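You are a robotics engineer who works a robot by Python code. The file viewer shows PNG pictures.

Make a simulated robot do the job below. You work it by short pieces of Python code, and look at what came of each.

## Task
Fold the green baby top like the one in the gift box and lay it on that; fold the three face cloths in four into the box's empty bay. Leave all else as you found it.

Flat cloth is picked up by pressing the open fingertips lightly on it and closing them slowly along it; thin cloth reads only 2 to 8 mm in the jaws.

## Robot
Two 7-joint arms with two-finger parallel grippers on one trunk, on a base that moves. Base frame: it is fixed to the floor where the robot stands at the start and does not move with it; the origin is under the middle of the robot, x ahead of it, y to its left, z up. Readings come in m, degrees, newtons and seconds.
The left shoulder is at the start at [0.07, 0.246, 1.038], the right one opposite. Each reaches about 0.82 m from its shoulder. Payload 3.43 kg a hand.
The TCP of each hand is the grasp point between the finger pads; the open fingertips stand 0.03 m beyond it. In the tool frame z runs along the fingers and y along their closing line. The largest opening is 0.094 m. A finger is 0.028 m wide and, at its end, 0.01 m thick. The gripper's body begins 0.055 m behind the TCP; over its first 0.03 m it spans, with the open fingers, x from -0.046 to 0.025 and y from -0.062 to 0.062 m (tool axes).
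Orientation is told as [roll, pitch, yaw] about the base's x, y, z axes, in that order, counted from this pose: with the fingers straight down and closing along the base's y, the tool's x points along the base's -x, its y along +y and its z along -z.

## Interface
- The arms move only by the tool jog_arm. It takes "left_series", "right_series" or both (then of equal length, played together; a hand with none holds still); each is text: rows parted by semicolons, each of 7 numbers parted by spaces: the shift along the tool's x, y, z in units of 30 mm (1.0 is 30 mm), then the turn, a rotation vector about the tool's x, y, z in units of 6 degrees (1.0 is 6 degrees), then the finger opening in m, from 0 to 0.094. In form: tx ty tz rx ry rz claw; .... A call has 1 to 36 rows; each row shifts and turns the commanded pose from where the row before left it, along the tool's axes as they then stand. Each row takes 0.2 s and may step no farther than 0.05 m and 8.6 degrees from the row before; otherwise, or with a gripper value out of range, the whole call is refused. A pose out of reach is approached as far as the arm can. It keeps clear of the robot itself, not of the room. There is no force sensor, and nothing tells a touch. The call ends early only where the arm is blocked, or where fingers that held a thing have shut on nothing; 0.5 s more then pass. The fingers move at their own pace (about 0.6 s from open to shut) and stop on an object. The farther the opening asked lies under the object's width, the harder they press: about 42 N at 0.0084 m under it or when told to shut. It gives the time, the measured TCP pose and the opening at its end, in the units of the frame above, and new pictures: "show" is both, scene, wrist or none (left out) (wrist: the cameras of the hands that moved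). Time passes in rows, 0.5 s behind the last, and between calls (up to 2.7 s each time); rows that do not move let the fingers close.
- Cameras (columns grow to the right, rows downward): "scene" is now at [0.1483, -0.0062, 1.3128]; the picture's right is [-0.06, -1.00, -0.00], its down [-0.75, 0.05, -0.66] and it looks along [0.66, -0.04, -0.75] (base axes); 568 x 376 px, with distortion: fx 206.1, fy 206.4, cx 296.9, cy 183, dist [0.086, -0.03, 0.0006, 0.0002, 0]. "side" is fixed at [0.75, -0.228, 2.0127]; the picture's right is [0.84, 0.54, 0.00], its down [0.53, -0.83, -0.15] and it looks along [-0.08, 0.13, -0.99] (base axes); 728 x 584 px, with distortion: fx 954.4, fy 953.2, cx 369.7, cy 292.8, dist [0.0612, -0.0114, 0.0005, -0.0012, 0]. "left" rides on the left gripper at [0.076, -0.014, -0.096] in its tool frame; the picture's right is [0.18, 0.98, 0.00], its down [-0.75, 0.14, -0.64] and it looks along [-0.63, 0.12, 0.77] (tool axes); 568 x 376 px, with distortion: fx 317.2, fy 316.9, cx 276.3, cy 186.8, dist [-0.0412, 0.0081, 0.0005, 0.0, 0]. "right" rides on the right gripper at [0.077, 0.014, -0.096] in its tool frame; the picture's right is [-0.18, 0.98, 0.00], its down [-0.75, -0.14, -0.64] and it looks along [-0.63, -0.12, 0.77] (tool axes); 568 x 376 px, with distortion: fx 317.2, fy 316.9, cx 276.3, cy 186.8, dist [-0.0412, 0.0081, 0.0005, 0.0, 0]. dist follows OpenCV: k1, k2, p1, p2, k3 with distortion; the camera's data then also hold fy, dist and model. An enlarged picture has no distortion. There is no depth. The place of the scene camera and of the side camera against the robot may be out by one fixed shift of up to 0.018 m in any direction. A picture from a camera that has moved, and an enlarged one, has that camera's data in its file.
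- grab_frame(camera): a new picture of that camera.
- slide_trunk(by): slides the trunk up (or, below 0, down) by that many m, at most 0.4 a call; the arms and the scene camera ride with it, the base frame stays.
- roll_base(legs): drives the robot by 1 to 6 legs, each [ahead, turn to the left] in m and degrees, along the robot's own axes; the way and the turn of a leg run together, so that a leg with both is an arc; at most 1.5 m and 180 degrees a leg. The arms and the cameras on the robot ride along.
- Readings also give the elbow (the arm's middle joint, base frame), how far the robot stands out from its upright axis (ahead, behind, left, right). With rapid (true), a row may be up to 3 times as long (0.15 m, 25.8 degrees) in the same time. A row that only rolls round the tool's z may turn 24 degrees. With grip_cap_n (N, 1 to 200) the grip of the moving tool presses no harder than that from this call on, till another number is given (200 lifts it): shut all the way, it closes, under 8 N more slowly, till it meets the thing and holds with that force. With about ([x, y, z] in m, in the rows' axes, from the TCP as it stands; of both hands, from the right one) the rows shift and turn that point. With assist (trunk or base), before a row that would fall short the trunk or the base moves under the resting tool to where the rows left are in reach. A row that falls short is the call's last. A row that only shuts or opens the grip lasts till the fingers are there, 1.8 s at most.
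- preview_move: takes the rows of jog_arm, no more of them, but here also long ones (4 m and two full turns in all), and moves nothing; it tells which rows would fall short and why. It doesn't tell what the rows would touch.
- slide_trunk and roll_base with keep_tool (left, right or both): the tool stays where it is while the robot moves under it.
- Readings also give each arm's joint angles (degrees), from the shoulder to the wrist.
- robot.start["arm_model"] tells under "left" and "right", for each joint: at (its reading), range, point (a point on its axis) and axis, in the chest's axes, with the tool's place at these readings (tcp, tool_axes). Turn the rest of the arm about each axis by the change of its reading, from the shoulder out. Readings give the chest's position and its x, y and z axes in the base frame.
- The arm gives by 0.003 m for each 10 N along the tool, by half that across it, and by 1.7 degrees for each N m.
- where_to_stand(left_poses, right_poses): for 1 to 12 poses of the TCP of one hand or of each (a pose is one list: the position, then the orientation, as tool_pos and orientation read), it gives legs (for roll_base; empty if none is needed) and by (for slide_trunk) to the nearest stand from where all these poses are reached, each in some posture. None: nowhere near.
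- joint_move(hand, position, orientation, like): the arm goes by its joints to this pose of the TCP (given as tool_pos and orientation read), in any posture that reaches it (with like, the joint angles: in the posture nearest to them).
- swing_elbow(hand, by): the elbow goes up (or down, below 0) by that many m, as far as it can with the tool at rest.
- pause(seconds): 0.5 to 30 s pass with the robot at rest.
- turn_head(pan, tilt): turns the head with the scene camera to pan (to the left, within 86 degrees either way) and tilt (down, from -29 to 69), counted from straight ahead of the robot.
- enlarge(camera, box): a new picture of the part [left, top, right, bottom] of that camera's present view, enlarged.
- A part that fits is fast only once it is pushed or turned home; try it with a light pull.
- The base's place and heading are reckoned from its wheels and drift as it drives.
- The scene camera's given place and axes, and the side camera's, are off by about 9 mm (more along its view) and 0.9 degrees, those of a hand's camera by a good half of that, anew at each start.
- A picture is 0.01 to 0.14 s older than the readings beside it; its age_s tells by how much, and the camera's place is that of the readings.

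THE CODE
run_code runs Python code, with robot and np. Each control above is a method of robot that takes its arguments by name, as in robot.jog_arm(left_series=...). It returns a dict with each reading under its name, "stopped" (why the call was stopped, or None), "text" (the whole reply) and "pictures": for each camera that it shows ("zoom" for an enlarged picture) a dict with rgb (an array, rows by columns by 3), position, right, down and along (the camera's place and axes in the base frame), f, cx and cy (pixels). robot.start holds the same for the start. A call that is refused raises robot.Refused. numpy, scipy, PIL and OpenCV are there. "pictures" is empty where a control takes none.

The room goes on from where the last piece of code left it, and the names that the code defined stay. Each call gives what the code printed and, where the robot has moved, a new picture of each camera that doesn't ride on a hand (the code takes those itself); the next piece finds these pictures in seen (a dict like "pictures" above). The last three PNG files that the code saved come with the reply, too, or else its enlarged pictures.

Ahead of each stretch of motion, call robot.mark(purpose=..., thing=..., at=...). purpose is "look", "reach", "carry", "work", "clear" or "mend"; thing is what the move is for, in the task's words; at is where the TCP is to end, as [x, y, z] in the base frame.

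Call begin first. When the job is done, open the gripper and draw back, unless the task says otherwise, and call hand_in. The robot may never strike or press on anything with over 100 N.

Request:
begin()

```text
The code runs in /workdir/runs/start0.
time: 0.0
left_tool_pos: [0.4396, 0.1396, 0.9465]
left_orientation: [-0.3, 0.0, 0.2]
left_gripper_width: 0.094
left_joint angles: [152.1, 26.0, 36.7, 112.7, -19.8, -75.1, 68.9]
left_elbow: [0.217, 0.357, 1.2631]
right_tool_pos: [0.3705, -0.2061, 0.9879]
right_orientation: [-0.1, 0.0, 0.1]
right_gripper_width: 0.094
right_joint angles: [150.1, 57.4, 52.7, 127.0, -24.2, -104.9, 91.2]
right_elbow: [0.173, -0.478, 1.181]
trunk travel left (down, up): [-0.618, 0.222]
robot x, y, heading: [-0.002, -0.0029, 0.2]
stands out: [0.5, 0.27, 0.43, 0.55]
chest position: [0.0001, -0.0001, 1.0378]
chest axes: [[1.0, 0.0, -0.0001], [0.0, 1.0, 0.0001], [0.0001, -0.0001, 1.0]]
head pan, tilt: [-3.5, 48.9]
at 0 s; pictures: scene, side
```

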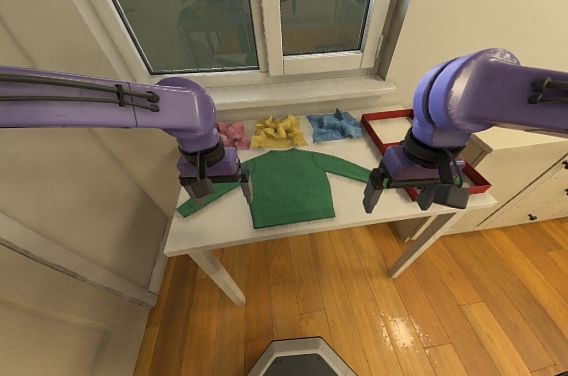

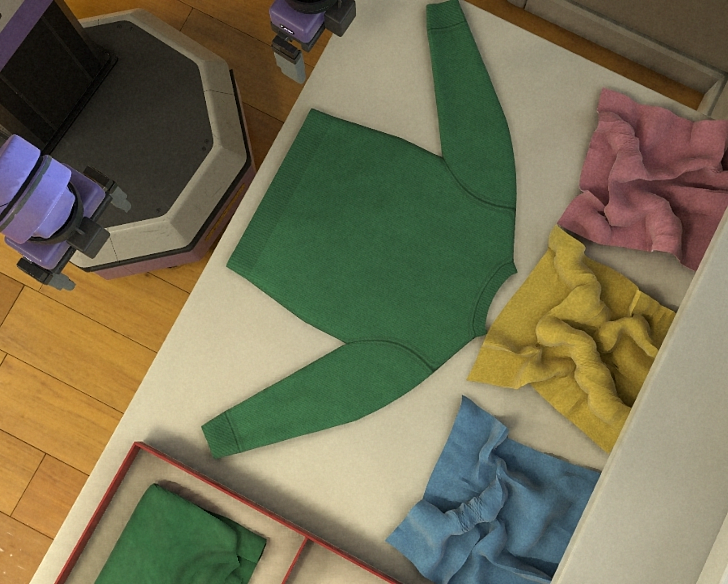

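```python
import json
print(robot.start.keys())
for k,v in robot.start.items():
    if k not in('pictures','text'): print(k,v)
for c,p in robot.start['pictures'].items():
    print(c,{k:(v if k!='rgb' else v.shape) for k,v in p.items()})
r=robot.enlarge(camera='scene',box=[340,90,510,220])
r=robot.enlarge(camera='side',box=[40,400,400,584])
r=robot.enlarge(camera='scene',box=[160,90,400,250])
```

```text
dict_keys(['stopped', 'text', 'time', 'left_tool_pos', 'left_orientation', 'left_gripper_width', 'left_joint angles', 'left_elbow', 'right_tool_pos', 'right_orientation', 'right_gripper_width', 'right_joint angles', 'right_elbow', 'trunk travel left (down, up)', 'robot x, y, heading', 'stands out', 'chest position', 'chest axes', 'head pan, tilt', 'pictures', 'arm_model'])
stopped None
time 0.0
left_tool_pos [0.4396, 0.1396, 0.9465]
left_orientation [-0.3, 0.0, 0.2]
left_gripper_width 0.094
left_joint angles [152.1, 26.0, 36.7, 112.7, -19.8, -75.1, 68.9]
left_elbow [0.217, 0.357, 1.2631]
right_tool_pos [0.3705, -0.2061, 0.9879]
right_orientation [-0.1, 0.0, 0.1]
right_gripper_width 0.094
right_joint angles [150.1, 57.4, 52.7, 127.0, -24.2, -104.9, 91.2]
right_elbow [0.173, -0.478, 1.181]
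trunk travel left (down, up) [-0.618, 0.222]
robot x, y, heading [-0.002, -0.0029, 0.2]
stands out [0.5, 0.27, 0.43, 0.55]
chest position [0.0001, -0.0001, 1.0378]
chest axes [[1.0, 0.0, -0.0001], [0.0, 1.0, 0.0001], [0.0001, -0.0001, 1.0]]
head pan, tilt [-3.5, 48.9]
arm_model {'left': {'at': [152.06, 26.02, 36.73, 112.72, -19.83, -75.13, 68.87], 'range': [[-66.0, 170.0], [-23.0, 147.0], [-147.0, 147.0], [2.0, 144.0], [-164.0, 164.0], [-164.0, 164.0], [-172.0, 172.0]], 'point': [[0.0699, 0.1772, 0.0001], [0.0699, 0.2464, 0.0001], [0.1064, 0.2845, 0.069], [0.2164, 0.3575, 0.2257], [0.3021, 0.2921, 0.1987], [0.4394, 0.1408, 0.0989], [0.4394, 0.1405, 0.0439]], 'axis': [[0.0, -1.0, 0.0001], [-0.8835, 0.0, 0.4684], [-0.421, -0.4387, -0.7939], [0.3636, 0.7202, -0.5908], [-0.6039, 0.6652, 0.4392], [-0.8066, -0.3119, 0.5021], [0.0003, 0.0055, 1.0]], 'slides': [False, False, False, False, False, False, False], 'tcp': [0.4394, 0.1398, -0.0911], 'tool_axes': [[-1.0, -0.0031, 0.0003], [-0.0031, 1.0, -0.0055], [-0.0003, -0.0055, -1.0]]}, 'right': {'at': [150.13, 57.42, 52.72, 127.02, -24.2, -104.9, 91.23], 'range': [[-66.0, 170.0], [-23.0, 147.0], [-147.0, 147.0], [2.0, 144.0], [-164.0, 164.0], [-164.0, 164.0], [-172.0, 172.0]], 'point': [[0.0699, -0.177, 0.0001], [0.0699, -0.2462, 0.0001], [0.0932, -0.3194, 0.0407], [0.173, -0.4775, 0.1436], [0.2508, -0.3988, 0.1535], [0.3701, -0.2056, 0.1403], [0.3702, -0.2057, 0.0853]], 'axis': [[0.0, -1.0, 0.0001], [0.8672, 0.0, -0.498], [0.2681, -0.8426, 0.467], [-0.4358, 0.3262, 0.8388], [0.5245, 0.8494, -0.0578], [0.8662, 0.02, -0.4993], [0.001, -0.0012, -1.0]], 'slides': [False, False, False, False, False, False, False], 'tcp': [0.3703, -0.2059, -0.0497], 'tool_axes': [[-1.0, -0.0022, -0.001], [-0.0022, 1.0, -0.0012], [0.001, -0.0012, -1.0]]}}
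scene {'position': array([ 0.1483, -0.0062,  1.3128]), 'right': array([-6.170e-02, -9.981e-01, -1.000e-04]), 'down': array([-0.752 ,  0.0465, -0.6575]), 'along': array([ 0.6563, -0.0405, -0.7534]), 'f': 206.1, 'cx': 296.9, 'cy': 183.0, 'fy': 206.4, 'dist': array([ 0.086 , -0.03  ,  0.0006,  0.0002,  0.    ]), 'model': 'radial', 'age_s': 0.051, 'rgb': (376, 568, 3)}
right {'position': array([ 0.2934, -0.1923,  1.0851]), 'right': array([ 1.820e-01,  9.833e-01, -5.000e-04]), 'down': array([ 0.7529, -0.139 ,  0.6433]), 'along': array([ 0.6325, -0.1174, -0.7656]), 'f': 317.2, 'cx': 276.3, 'cy': 186.8, 'fy': 316.9, 'dist': array([-0.0412,  0.0081,  0.0005,  0.    ,  0.    ]), 'model': 'radial', 'age_s': 0.046, 'rgb': (376, 568, 3)}
left {'position': array([0.3622, 0.1256, 1.0428]), 'right': array([-0.187 ,  0.9823, -0.0049]), 'down': array([0.753 , 0.1465, 0.6416]), 'along': array([ 0.631 ,  0.1163, -0.767 ]), 'f': 317.2, 'cx': 276.3, 'cy': 186.8, 'fy': 316.9, 'dist': array([-0.0412,  0.0081,  0.0005,  0.    ,  0.    ]), 'model': 'radial', 'age_s': 0.041, 'rgb': (376, 568, 3)}
side {'position': array([ 0.75  , -0.228 ,  2.0127]), 'right': array([0.8414, 0.5404, 0.    ]), 'down': array([ 0.5341, -0.8316, -0.1524]), 'along': array([-0.0823,  0.1282, -0.9883]), 'f': 954.4, 'cx': 369.7, 'cy': 292.8, 'fy': 953.2, 'dist': array([ 0.0612, -0.0114,  0.0005, -0.0012,  0.    ]), 'model': 'radial', 'age_s': 0.024, 'rgb': (584, 728, 3)}
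at 0 s; pictures: 002_zoom.png, 003_zoom.png, 004_zoom.png
```

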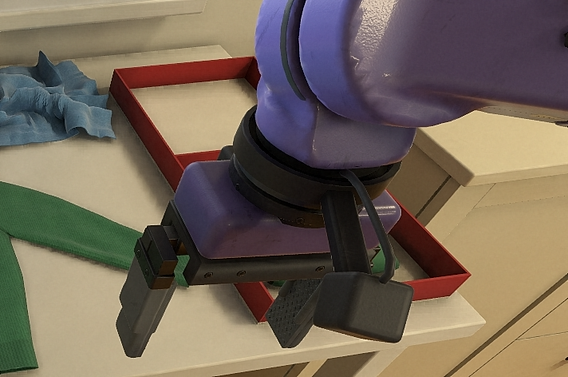

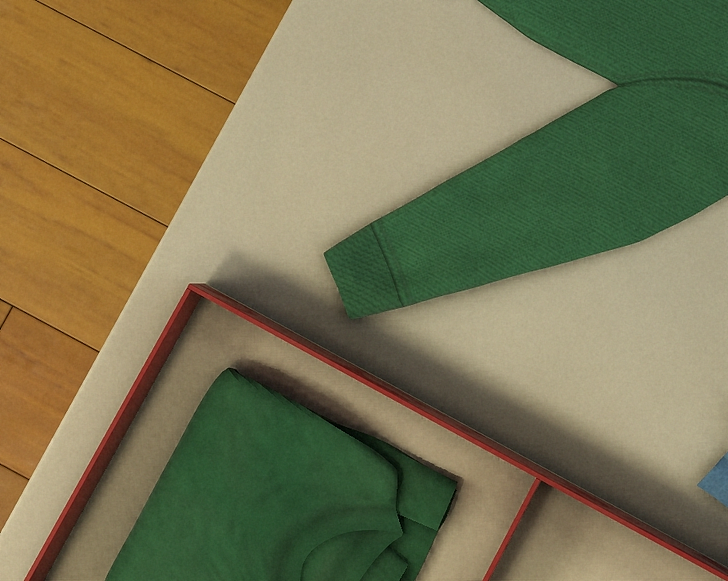

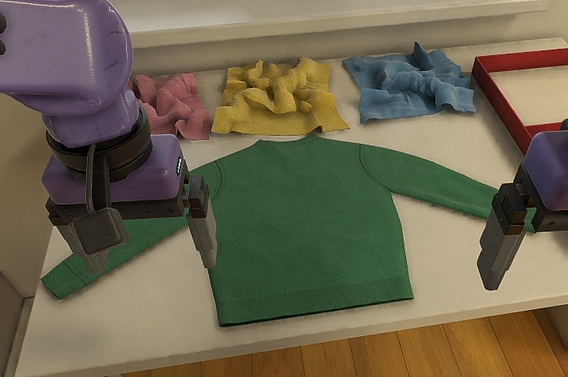

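```python
from PIL import Image
import cv2, os
def save(rgb,name,rot=False,scale=1):
    im=Image.fromarray(rgb)
    if rot: im=im.rotate(180)
    if scale!=1: im=im.resize((int(im.width*scale),int(im.height*scale)),Image.LANCZOS)
    im.save(name)
R0=robot.grab_frame(camera='right')['pictures']['right']
L0=robot.grab_frame(camera='left')['pictures']['left']
save(R0['rgb'],'r.png',scale=2);save(L0['rgb'],'l.png',scale=2)
print(os.listdir('.'))
```

```text
['now.json', '.link', 'r.png', '.new', '.mark', '.shown', 'l.png', 'printed.txt', 'pics']
at 0 s; pictures: r.png, l.png
```

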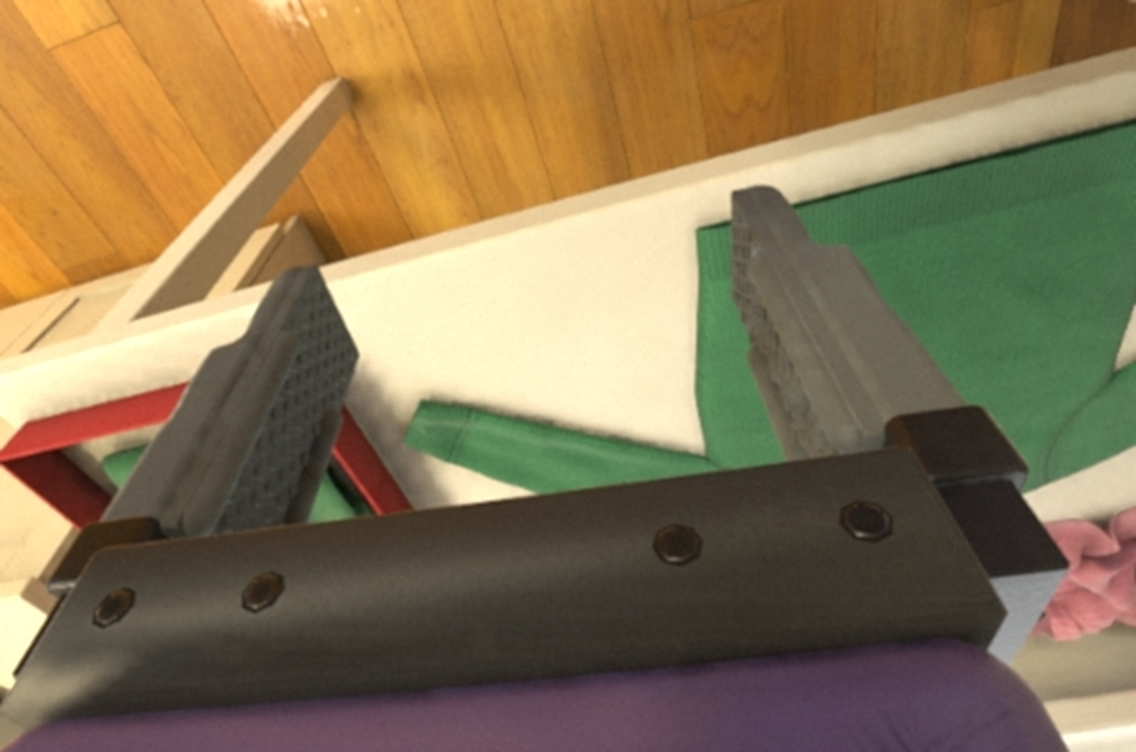

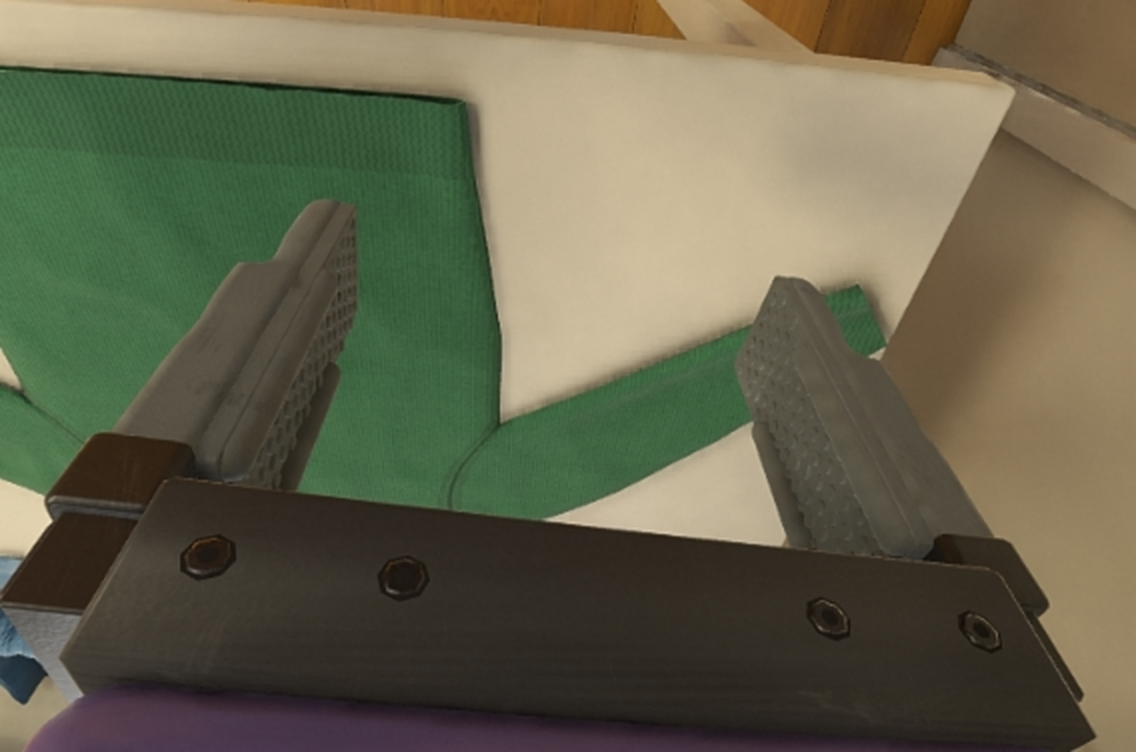

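```python
def Kof(p):
    return np.array([[p['f'],0,p['cx']],[0,p.get('fy',p['f']),p['cy']],[0,0,1.]])
def Dof(p):
    return np.array(p.get('dist',np.zeros(5)),float)
def Rof(p):
    return np.array([p['right'],p['down'],p['along']],float)
def ray(p,uv):
    n=cv2.undistortPointsIter(np.array([[uv]],float),Kof(p),Dof(p),None,None,(3,50,1e-9))[0,0]
    d=Rof(p).T@np.array([n[0],n[1],1.]);return np.array(p['position'],float),d/np.linalg.norm(d)
def onz(p,uv,z):
    o,d=ray(p,uv);return o+d*(z-o[2])/d[2]
def proj(p,P):
    P=np.asarray(P,float).reshape(-1,3)
    c=(P-np.array(p['position']))@Rof(p).T
    x=c[:,0]/c[:,2];y=c[:,1]/c[:,2];k1,k2,p1,p2,k3=Dof(p);r2=x*x+y*y
    f=1+k1*r2+k2*r2**2+k3*r2**3
    xd=x*f+2*p1*x*y+p2*(r2+2*x*x);yd=y*f+p1*(r2+2*y*y)+2*p2*x*y
    K=Kof(p);out=np.stack([K[0,0]*xd+K[0,2],K[1,1]*yd+K[1,2]],1)
    out[(c[:,2]<=0)|(r2>3.3)]=-1e4
    return out
def tri(obs):
    A=np.zeros((3,3));b=np.zeros(3);rs=[]
    for p,uv in obs:
        o,d=ray(p,uv);M=np.eye(3)-np.outer(d,d);A+=M;b+=M@o;rs.append((o,M))
    X=np.linalg.solve(A,b);return X,[round(float(np.linalg.norm(M@(X-o))),4) for o,M in rs]
np.set_printoptions(precision=4,suppress=True)
S0=robot.start['pictures']['side'];C0=robot.start['pictures']['scene']
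pts={'hemL':[(S0,(312,109)),(C0,(253.3,228.5)),(L0,(465/2,101/2))],
'hemR':[(S0,(226,265)),(C0,(335,216.5)),(R0,(697/2,229/2))],
'pitL':[(S0,(442,157)),(L0,(499/2,424/2))],
'pitR':[(S0,(346,343)),(C0,(325.5,171.5)),(R0,(707/2,457/2))],
'cuffLin':[(S0,(426,4)),(C0,(184.5,217.5)),(L0,(859/2,285/2))],
'cuffRin':[(S0,(201,426)),(R0,(421/2,401/2))],
'cuffRout':[(S0,(218,458)),(R0,(404/2,441/2))],
}
for k,o in pts.items():
    print(k,*tri(o))
    if len(o)==3: print('   ',tri([o[0],o[2]]),tri(o[1:]))
```

```text
hemL [0.4471 0.1019 0.7783] [0.001, 0.0023, 0.0026]
    (array([0.4463, 0.103 , 0.7748]), [0.0012, 0.0012]) (array([0.4487, 0.1025, 0.7753]), [0.0024, 0.0024])
hemR [ 0.4686 -0.1413  0.7768] [0.0028, 0.0053, 0.0062]
    (array([ 0.4668, -0.141 ,  0.769 ]), [0.0031, 0.0031]) (array([ 0.4729, -0.1431,  0.7695]), [0.0055, 0.0055])
pitL [0.6288 0.1417 0.7725] [0.0009, 0.0009]
pitR [ 0.6576 -0.1417  0.7738] [0.0022, 0.0066, 0.0065]
    (array([ 0.6563, -0.1414,  0.7669]), [0.0022, 0.0022]) (array([ 0.6728, -0.1435,  0.7596]), [0.0057, 0.0057])
cuffLin [0.4973 0.3048 0.7795] [0.0043, 0.0028, 0.0031]
    (array([0.4967, 0.3079, 0.7755]), [0.0031, 0.0031]) (array([0.4874, 0.292 , 0.796 ]), [0.0013, 0.0013])
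cuffRin [ 0.5582 -0.33    0.7738] [0.0006, 0.0006]
cuffRout [ 0.5979 -0.3542  0.7691] [0.0028, 0.0028]
at 0 s; pictures: none, as the robot has not moved
```

```python
from PIL import ImageDraw
def ortho(p,z=0.77,x0=0.38,x1=1.10,y0=-0.80,y1=0.42,res=0.001,grid=0.05,name=None,marks=()):
    xs=np.arange(x1,x0,-res);ys=np.arange(y1,y0,-res)
    X,Y=np.meshgrid(xs,ys,indexing='ij')
    uv=proj(p,np.stack([X.ravel(),Y.ravel(),np.full(X.size,z)],1)).astype(np.float32)
    im=cv2.remap(p['rgb'],uv[:,0].reshape(X.shape),uv[:,1].reshape(X.shape),cv2.INTER_CUBIC)
    if name:
        I=Image.fromarray(im);d=ImageDraw.Draw(I,'RGBA')
        if grid:
            for x in np.arange(np.ceil(x0/grid)*grid,x1,grid):
                r=(x1-x)/res;d.line([(0,r),(I.width,r)],fill=(255,255,255,60));d.text((2,r-11),'%.2f'%x,fill=(255,255,0,255))
            for y in np.arange(np.ceil(y0/grid)*grid,y1,grid):
                c=(y1-y)/res;d.line([(c,0),(c,I.height)],fill=(255,255,255,60));d.text((c+2,2),'%.2f'%y,fill=(255,255,0,255))
        for m in marks:
            r=(x1-m[0])/res;c=(y1-m[1])/res;d.ellipse([c-3,r-3,c+3,r+3],outline=(255,0,0,255))
        I.save(name)
    return im
ortho(S0,name='o1.png');ortho(C0,name='o2.png')
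z=robot.enlarge(camera='side',box=[90,460,290,584])['pictures']['zoom'];save(z['rgb'],'z.png')
print({k:(v if k!='rgb' else v.shape) for k,v in z.items()})
```

```text
{'position': array([ 0.75  , -0.228 ,  2.0127]), 'right': array([0.8414, 0.5404, 0.    ]), 'down': array([ 0.5341, -0.8316, -0.1524]), 'along': array([-0.0823,  0.1282, -0.9883]), 'f': 3502.1, 'cx': 1018.0, 'cy': -497.5, 'age_s': 0.024, 'rgb': (581, 728, 3)}
at 0 s; pictures: o1.png, o2.png, z.png
```

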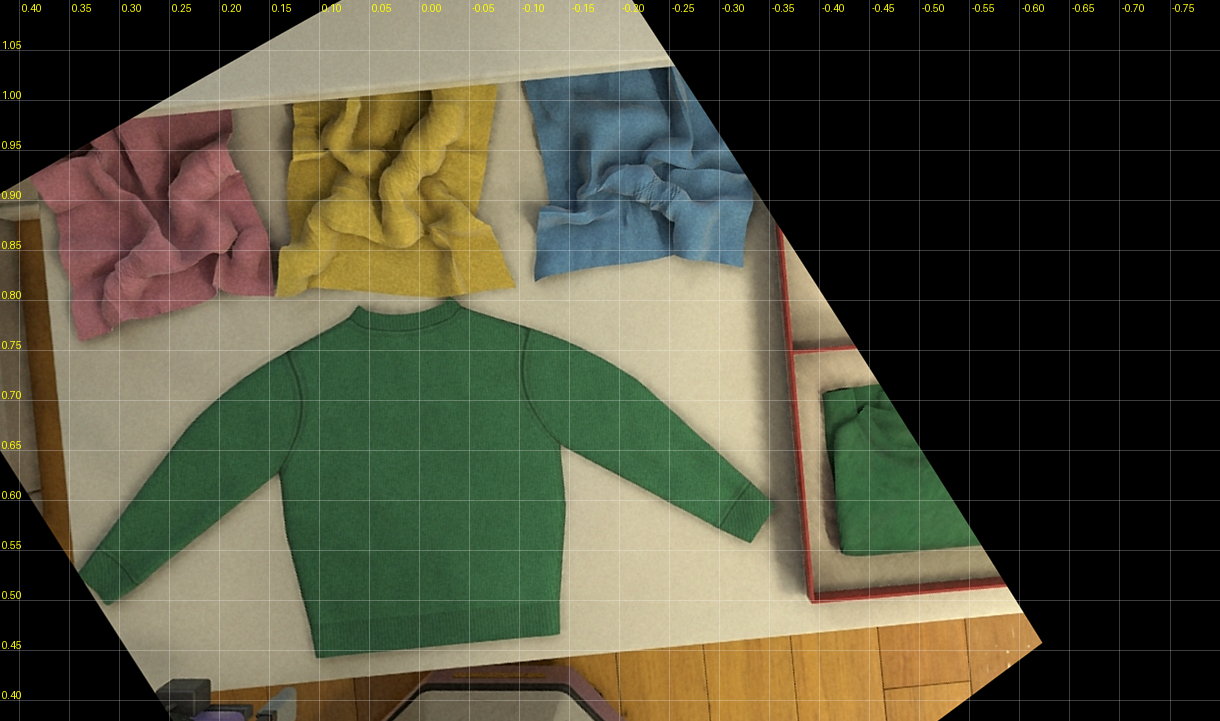

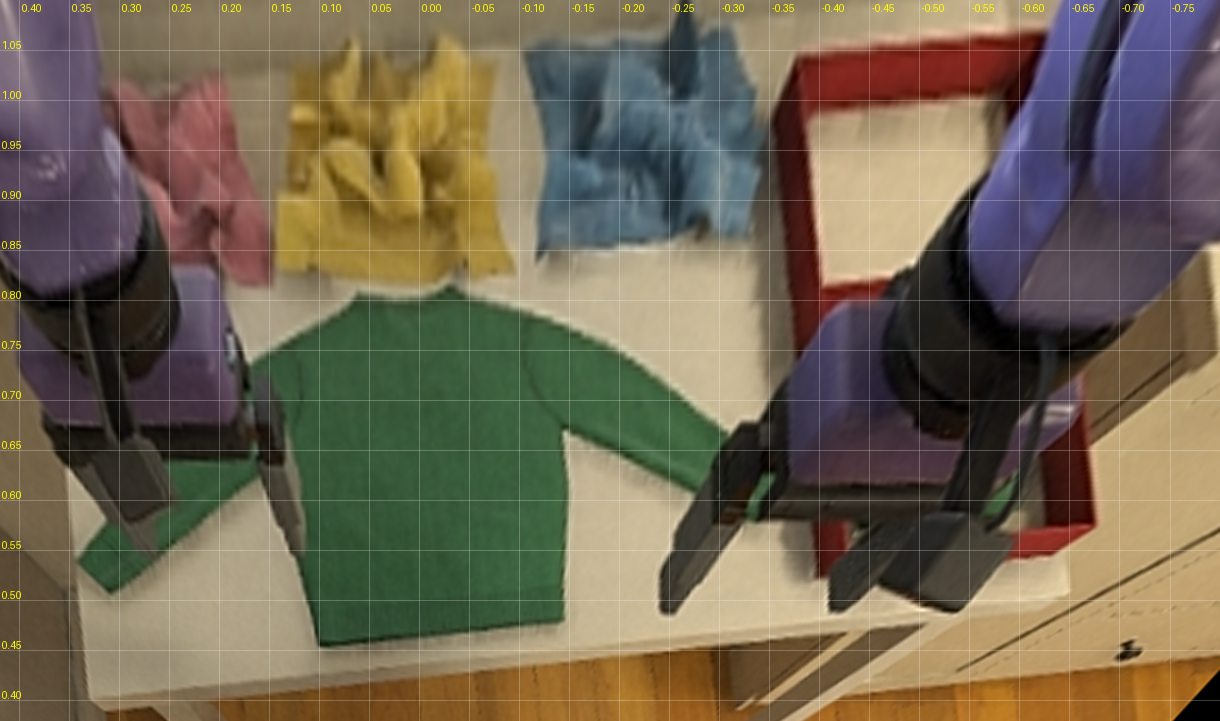

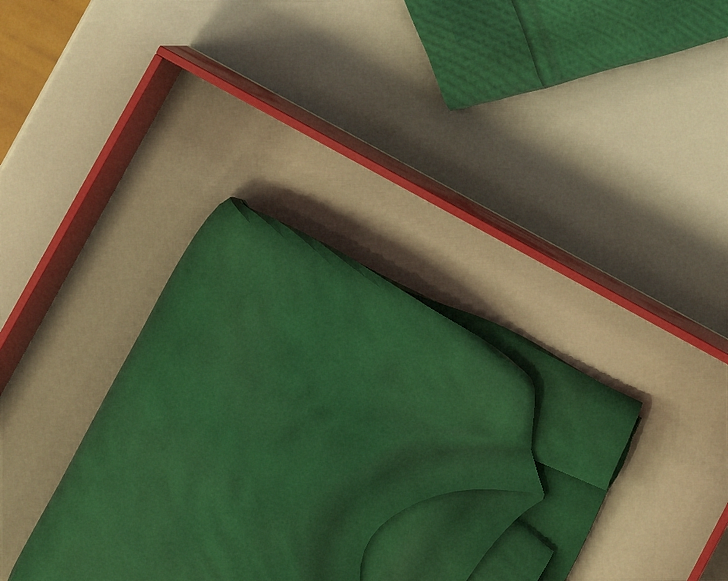

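```python
def zoom(cam,box,name=None):
    z=robot.enlarge(camera=cam,box=[int(b) for b in box])['pictures']['zoom']
    if name: save(z['rgb'],name)
    return z
Z1=zoom('scene',[240,140,345,235],'z1.png')
Z2=zoom('scene',[210,80,370,160],'z2.png')
Z3=zoom('side',[400,150,600,380],'z3.png')
```

```text
at 0 s; pictures: z1.png, z2.png, z3.png
```

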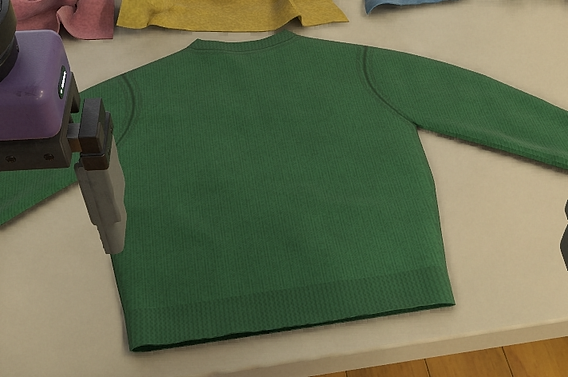

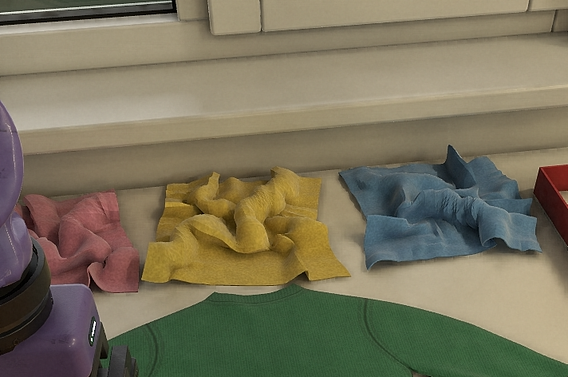

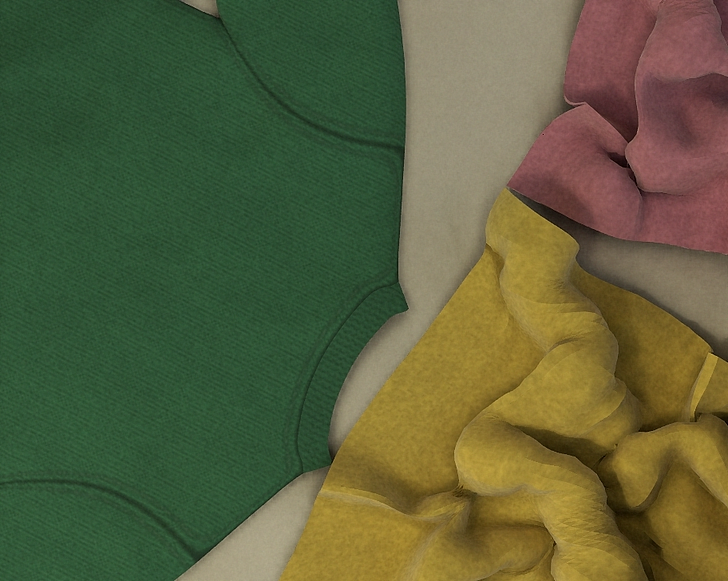

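```python
Z4=zoom('scene',[130,190,500,376],'z1.png')
Z5=zoom('side',[0,0,360,300],'z2.png')
Z6=zoom('left',[0,0,300,200],'z3.png')
for n,uv in [('legL',(240,304)),('legR',(393,277)),('base',(297,338))]:
    print(n,onz(C0,uv,0.0),onz(C0,uv,0.25))
for uv in [(115,62),(40,150),(250,160),(90,270),(230,70)]:
    print(uv,onz(S0,uv,0.2),onz(S0,uv,0.3))
```

```text
legL [0.4335 0.2891 0.    ] [0.3792 0.2328 0.25  ]
legR [ 0.5207 -0.5992  0.    ] [ 0.4498 -0.4863  0.25  ]
base [ 0.2682 -0.0139  0.    ] [ 0.2454 -0.0124  0.25  ]
(115, 62) [-0.0752  0.1244  0.2   ] [-0.0297  0.105   0.3   ]
(40, 150) [-0.0939 -0.1026  0.2   ] [-0.0474 -0.1095  0.3   ]
(250, 160) [0.2593 0.1023 0.2   ] [0.2864 0.0841 0.3   ]
(90, 270) [ 0.1239 -0.2453  0.2   ] [ 0.1584 -0.2443  0.3   ]
(230, 70) [0.1239 0.2343 0.2   ] [0.1585 0.2088 0.3   ]
at 0 s; pictures: z1.png, z2.png, z3.png
```

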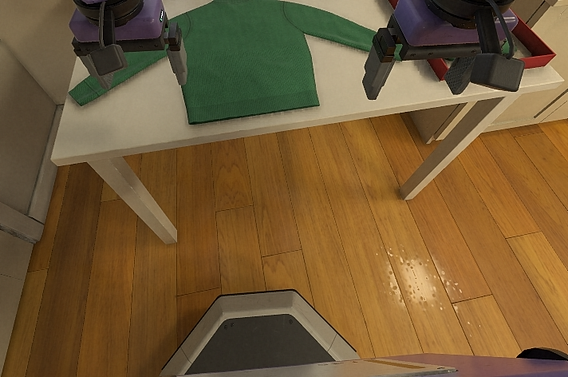

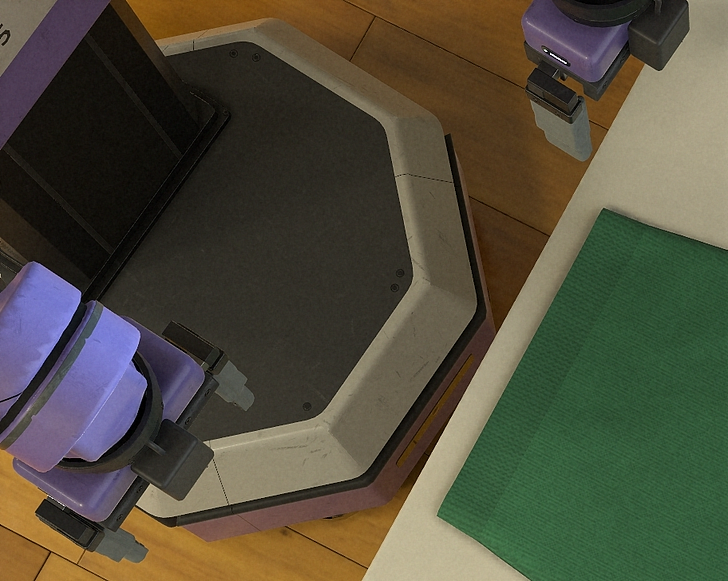

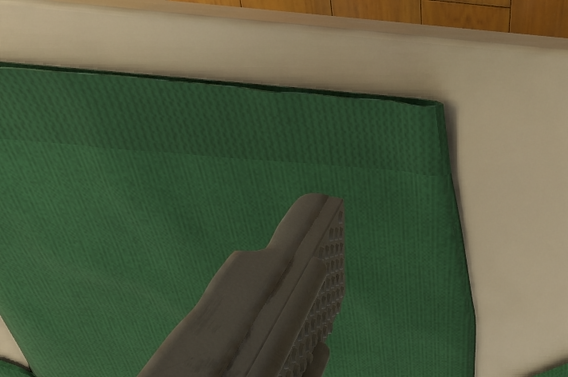

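```python
from scipy.spatial.transform import Rotation as Ro, Slerp
from scipy.optimize import least_squares
Zw=zoom('scene',[0,150,260,376],'z1.png')
Zs=zoom('side',[480,0,728,200],'z2.png')
for n,uv in [('base1',(156,300)),('base2',(168,258)),('base3',(148,310)),('base4',(128,374)),('dresser',(405,243)),('dresser2',(568,218))]:
    print(n,onz(C0,uv,0.0))
for uv in [(560,25),(700,100),(725,115)]: print(uv,onz(S0,uv,0))
for uv in [(0,65),(45,0)]: print('torso',onz(S0,uv,0.7),onz(S0,uv,0.85))
# box corners
print('box near-left top',tri([(S0,(135,442)),(Z1 and C0,(417.5,195.5))]))
print('sill',[onz(S0,uv,z) for uv in [(728,190),(560,584)] for z in (0.85,0.9)])
print('sill',[onz(C0,uv,z) for uv in [(215,104),(370,92)] for z in (0.85,0.9)])
```

```text
base1 [0.4912 0.7474 0.    ]
base2 [0.7217 0.7663 0.    ]
base3 [0.4467 0.7704 0.    ]
base4 [0.1972 0.7566 0.    ]
dresser [ 0.7239 -0.757   0.    ]
dresser2 [ 0.8529 -1.9483  0.    ]
(560, 25) [0.6125 0.7671 0.    ]
(700, 100) [0.959  0.7821 0.    ]
(725, 115) [1.0215 0.7813 0.    ]
torso [ 0.0193 -0.0654  0.7   ] [ 0.1028 -0.084   0.85  ]
torso [0.0158 0.0495 0.7   ] [0.0997 0.0178 0.85  ]
box near-left top (array([ 0.5083, -0.3852,  0.8184]), [0.0, 0.0])
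sill [array([0.9582, 0.2728, 0.85  ]), array([0.9493, 0.2512, 0.9   ]), array([ 1.0267, -0.2469,  0.85  ]), array([ 1.0148, -0.2461,  0.9   ])]
sill [array([1.0265, 0.2953, 0.85  ]), array([0.9316, 0.2627, 0.9   ]), array([ 1.0927, -0.4065,  0.85  ]), array([ 0.9907, -0.3632,  0.9   ])]
at 0 s; pictures: z1.png, z2.png
```

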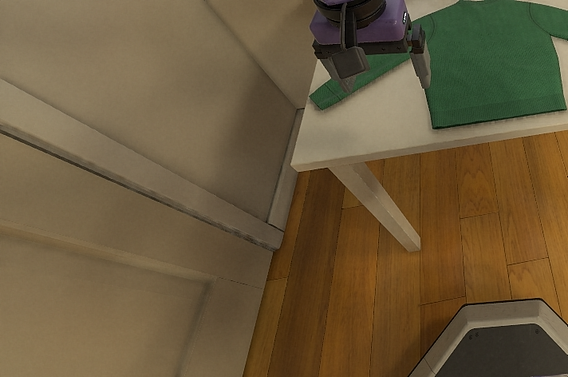

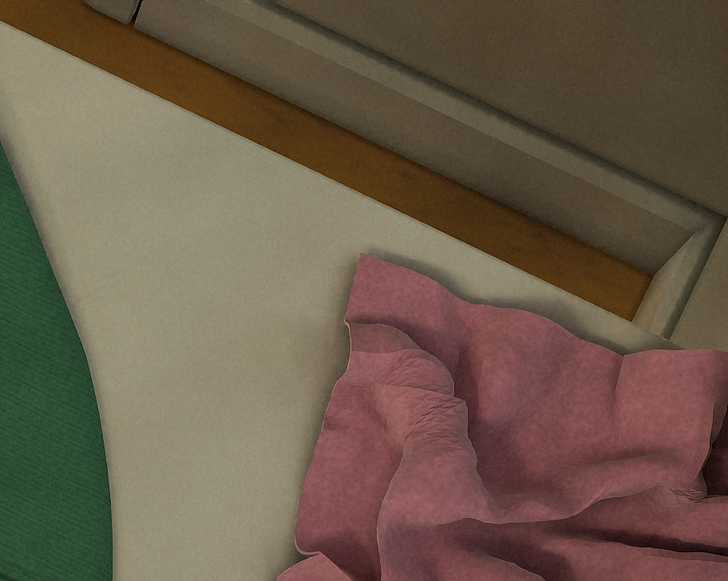

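```python
RB=np.diag([-1.,1,-1])
def Rrpy(o): return Ro.from_euler('xyz',o,degrees=True).as_matrix()@RB
def rpy(R): return Ro.from_matrix(R@RB.T).as_euler('xyz',degrees=True)
ST={}
def upd(r,pr=True):
    ST.update({k:v for k,v in r.items() if k not in('pictures','text')})
    if pr:
        print('t',r['time'],'stopped',r['stopped'])
        for h in('left','right'):
            print(' ',h,r[h+'_tool_pos'],r[h+'_orientation'],'w',r[h+'_gripper_width'],'q',r[h+'_joint angles'],'el',r[h+'_elbow'])
        print('  base',r['robot x, y, heading'],'chest',r['chest position'])
    return r
def pose(h): return np.array(ST[h+'_tool_pos'],float),Rrpy(ST[h+'_orientation'])
upd(robot.start,False)
robot.mark(purpose='reach',thing='green baby top',at=[0.64,0.14,0.9465])
r=upd(robot.roll_base(legs=[[0.2,0]]))
print(r['text'])
C1=robot.grab_frame(camera='scene')['pictures']['scene']
S1=robot.grab_frame(camera='side')['pictures']['side']
L1=robot.grab_frame(camera='left')['pictures']['left']
R1=robot.grab_frame(camera='right')['pictures']['right']
ST1=dict(ST)
save(R1['rgb'],'r.png',scale=2);save(L1['rgb'],'l.png',scale=2)
```

```text
t 2.0 stopped None
  left [0.6412, 0.1385, 0.9459] [-0.3, 0.1, 0.1] w 0.094 q [152.1, 26.0, 36.7, 112.7, -19.8, -75.1, 68.9] el [0.4171, 0.356, 1.263]
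  right [0.5719, -0.2072, 0.9875] [-0.1, 0.0, 0.1] w 0.094 q [150.1, 57.4, 52.7, 127.0, -24.2, -104.9, 91.2] el [0.373, -0.479, 1.181]
  base [0.2017, -0.0034, -0.1] chest [0.2017, -0.0008, 1.0378]
time: 2.0
left_tool_pos: [0.6412, 0.1385, 0.9459]
left_orientation: [-0.3, 0.1, 0.1]
left_gripper_width: 0.094
left_joint angles: [152.1, 26.0, 36.7, 112.7, -19.8, -75.1, 68.9]
left_elbow: [0.4171, 0.356, 1.263]
right_tool_pos: [0.5719, -0.2072, 0.9875]
right_orientation: [-0.1, 0.0, 0.1]
right_gripper_width: 0.094
right_joint angles: [150.1, 57.4, 52.7, 127.0, -24.2, -104.9, 91.2]
right_elbow: [0.373, -0.479, 1.181]
trunk travel left (down, up): [-0.618, 0.222]
robot x, y, heading: [0.2017, -0.0034, -0.1]
stands out: [0.5, 0.27, 0.43, 0.55]
chest position: [0.2017, -0.0008, 1.0378]
chest axes: [[1.0, -0.001, -0.0012], [0.001, 1.0, 0.0001], [0.0012, -0.0001, 1.0]]
head pan, tilt: [-3.5, 48.9]
at 2 s; pictures: scene, side, r.png, l.png
```

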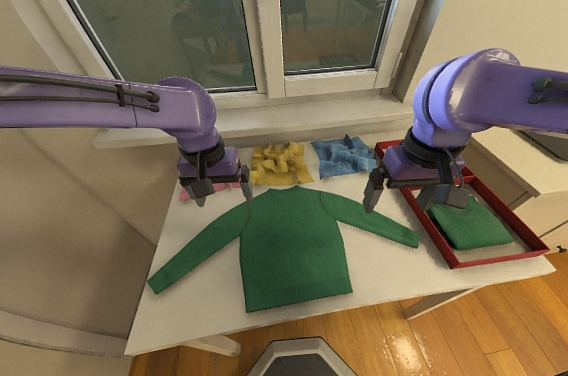

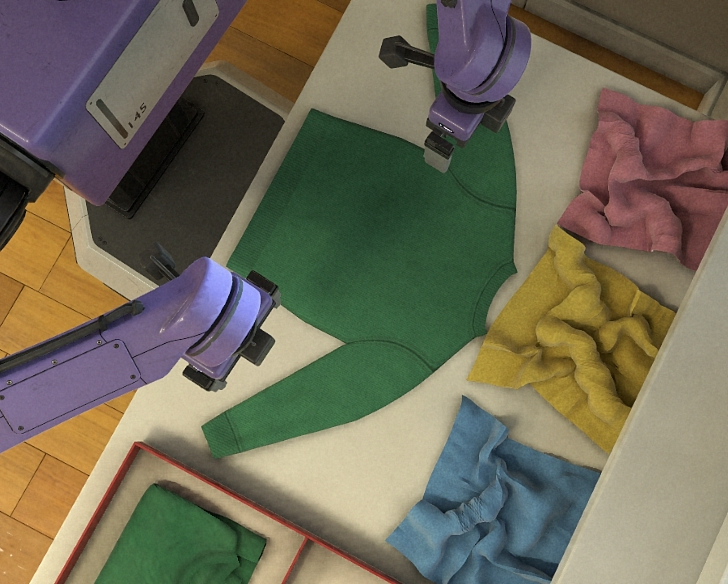

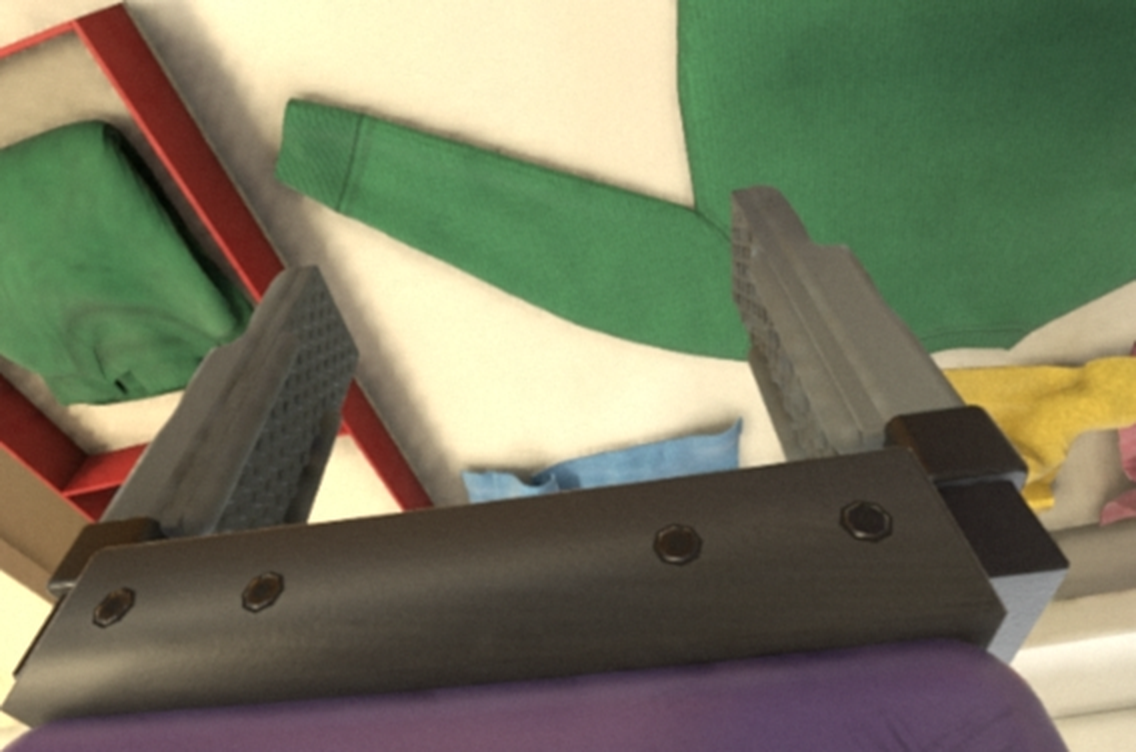

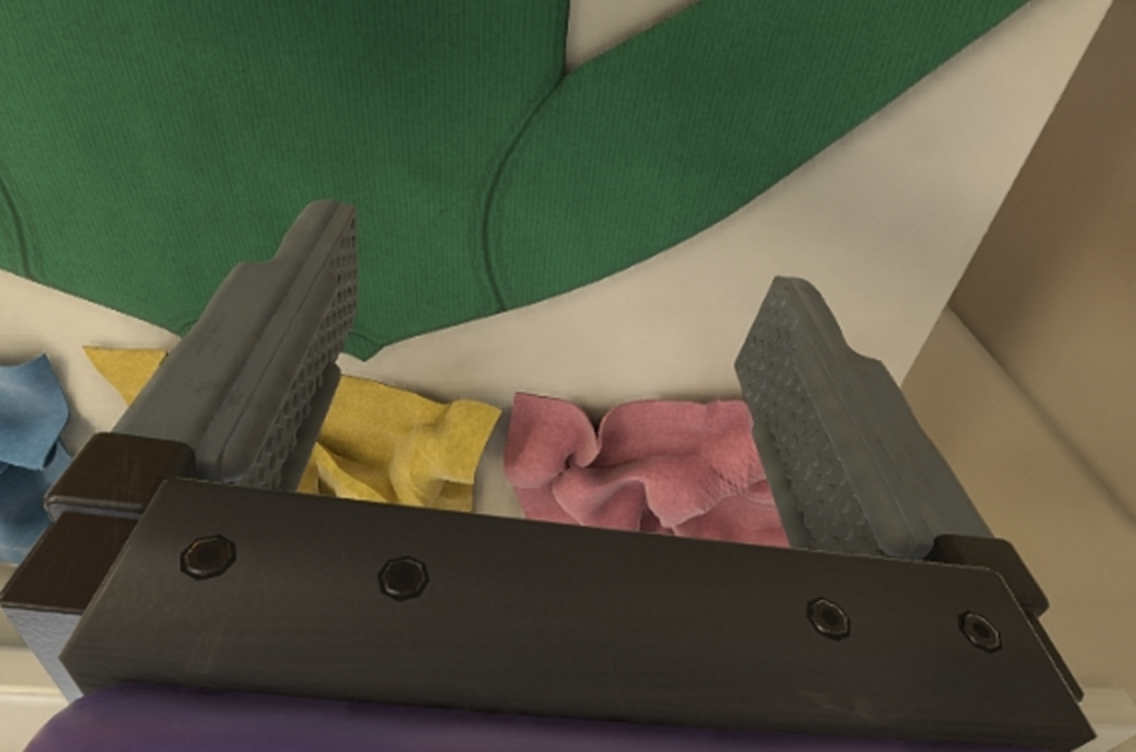

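```python
Zm=zoom('scene',[410,180,560,275],'z1.png')
Zr=zoom('right',[0,40,190,230]);save(Zr['rgb'],'z2.png',rot=True)
ortho(Zm,z=0.795,x0=0.45,x1=0.85,y0=-0.72,y1=-0.32,res=0.0005,name='z3.png')
```

```text
at 2 s; pictures: z1.png, z2.png, z3.png
```

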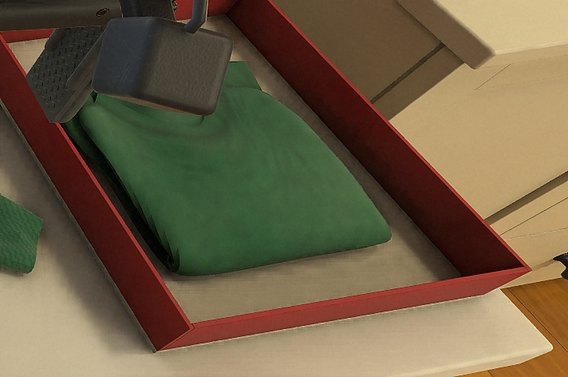

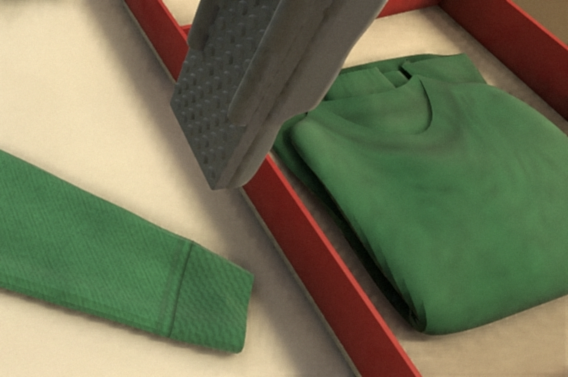

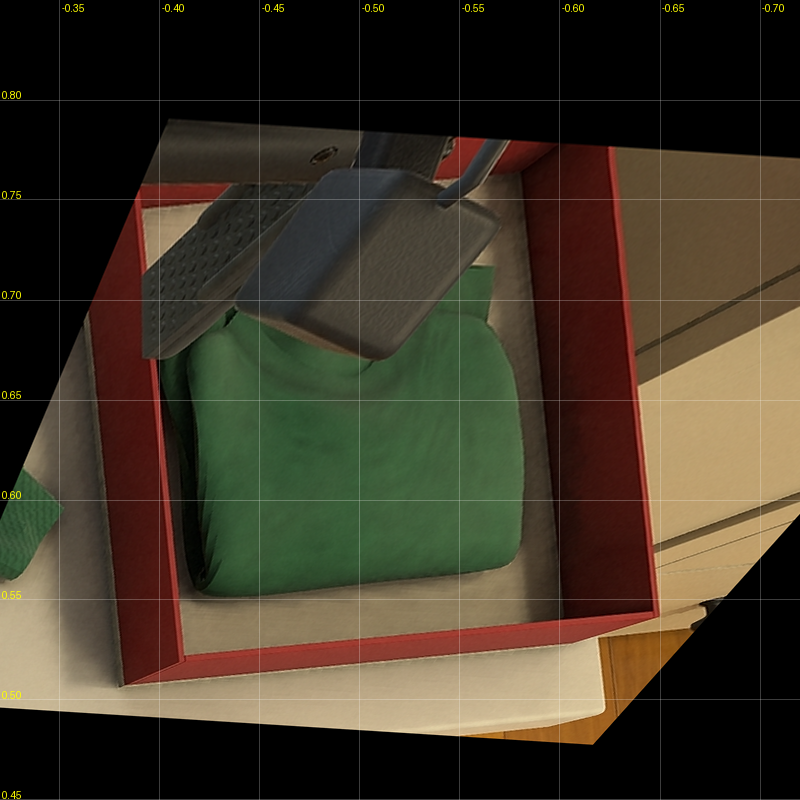

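```python
def tipbox(h,st=None,w=None):
    st=st or ST
    p=np.array(st[h+'_tool_pos']);R=Rrpy(st[h+'_orientation']);w=st[h+'_gripper_width'] if w is None else w
    return np.array([p+R@np.array([sx*0.014,sy*(w/2+t),0.03]) for sy in(-1,1) for sx,t in[(-1,0),(1,0),(1,0.01),(-1,0.01)]])
def overlay(z,polys,name,scale=1):
    I=Image.fromarray(z['rgb']).resize((z['rgb'].shape[1]*scale,z['rgb'].shape[0]*scale),Image.LANCZOS);d=ImageDraw.Draw(I)
    for P in polys:
        uv=(proj(z,P)+0.5)*scale-0.5
        d.line([tuple(u) for u in list(uv)+[uv[0]]],fill=(255,0,0))
    I.save(name)
T=tipbox('left');Tr=tipbox('right')
Za=zoom('side',[390,90,520,195]);overlay(Za,[T[:4],T[4:]],'z1.png')
Zb=zoom('scene',[175,160,270,222]);overlay(Zb,[T[:4],T[4:]],'z2.png',2)
Zc=zoom('scene',[350,165,445,227]);overlay(Zc,[Tr[:4],Tr[4:]],'z3.png',2)
```

```text
at 2 s; pictures: z1.png, z2.png, z3.png
```

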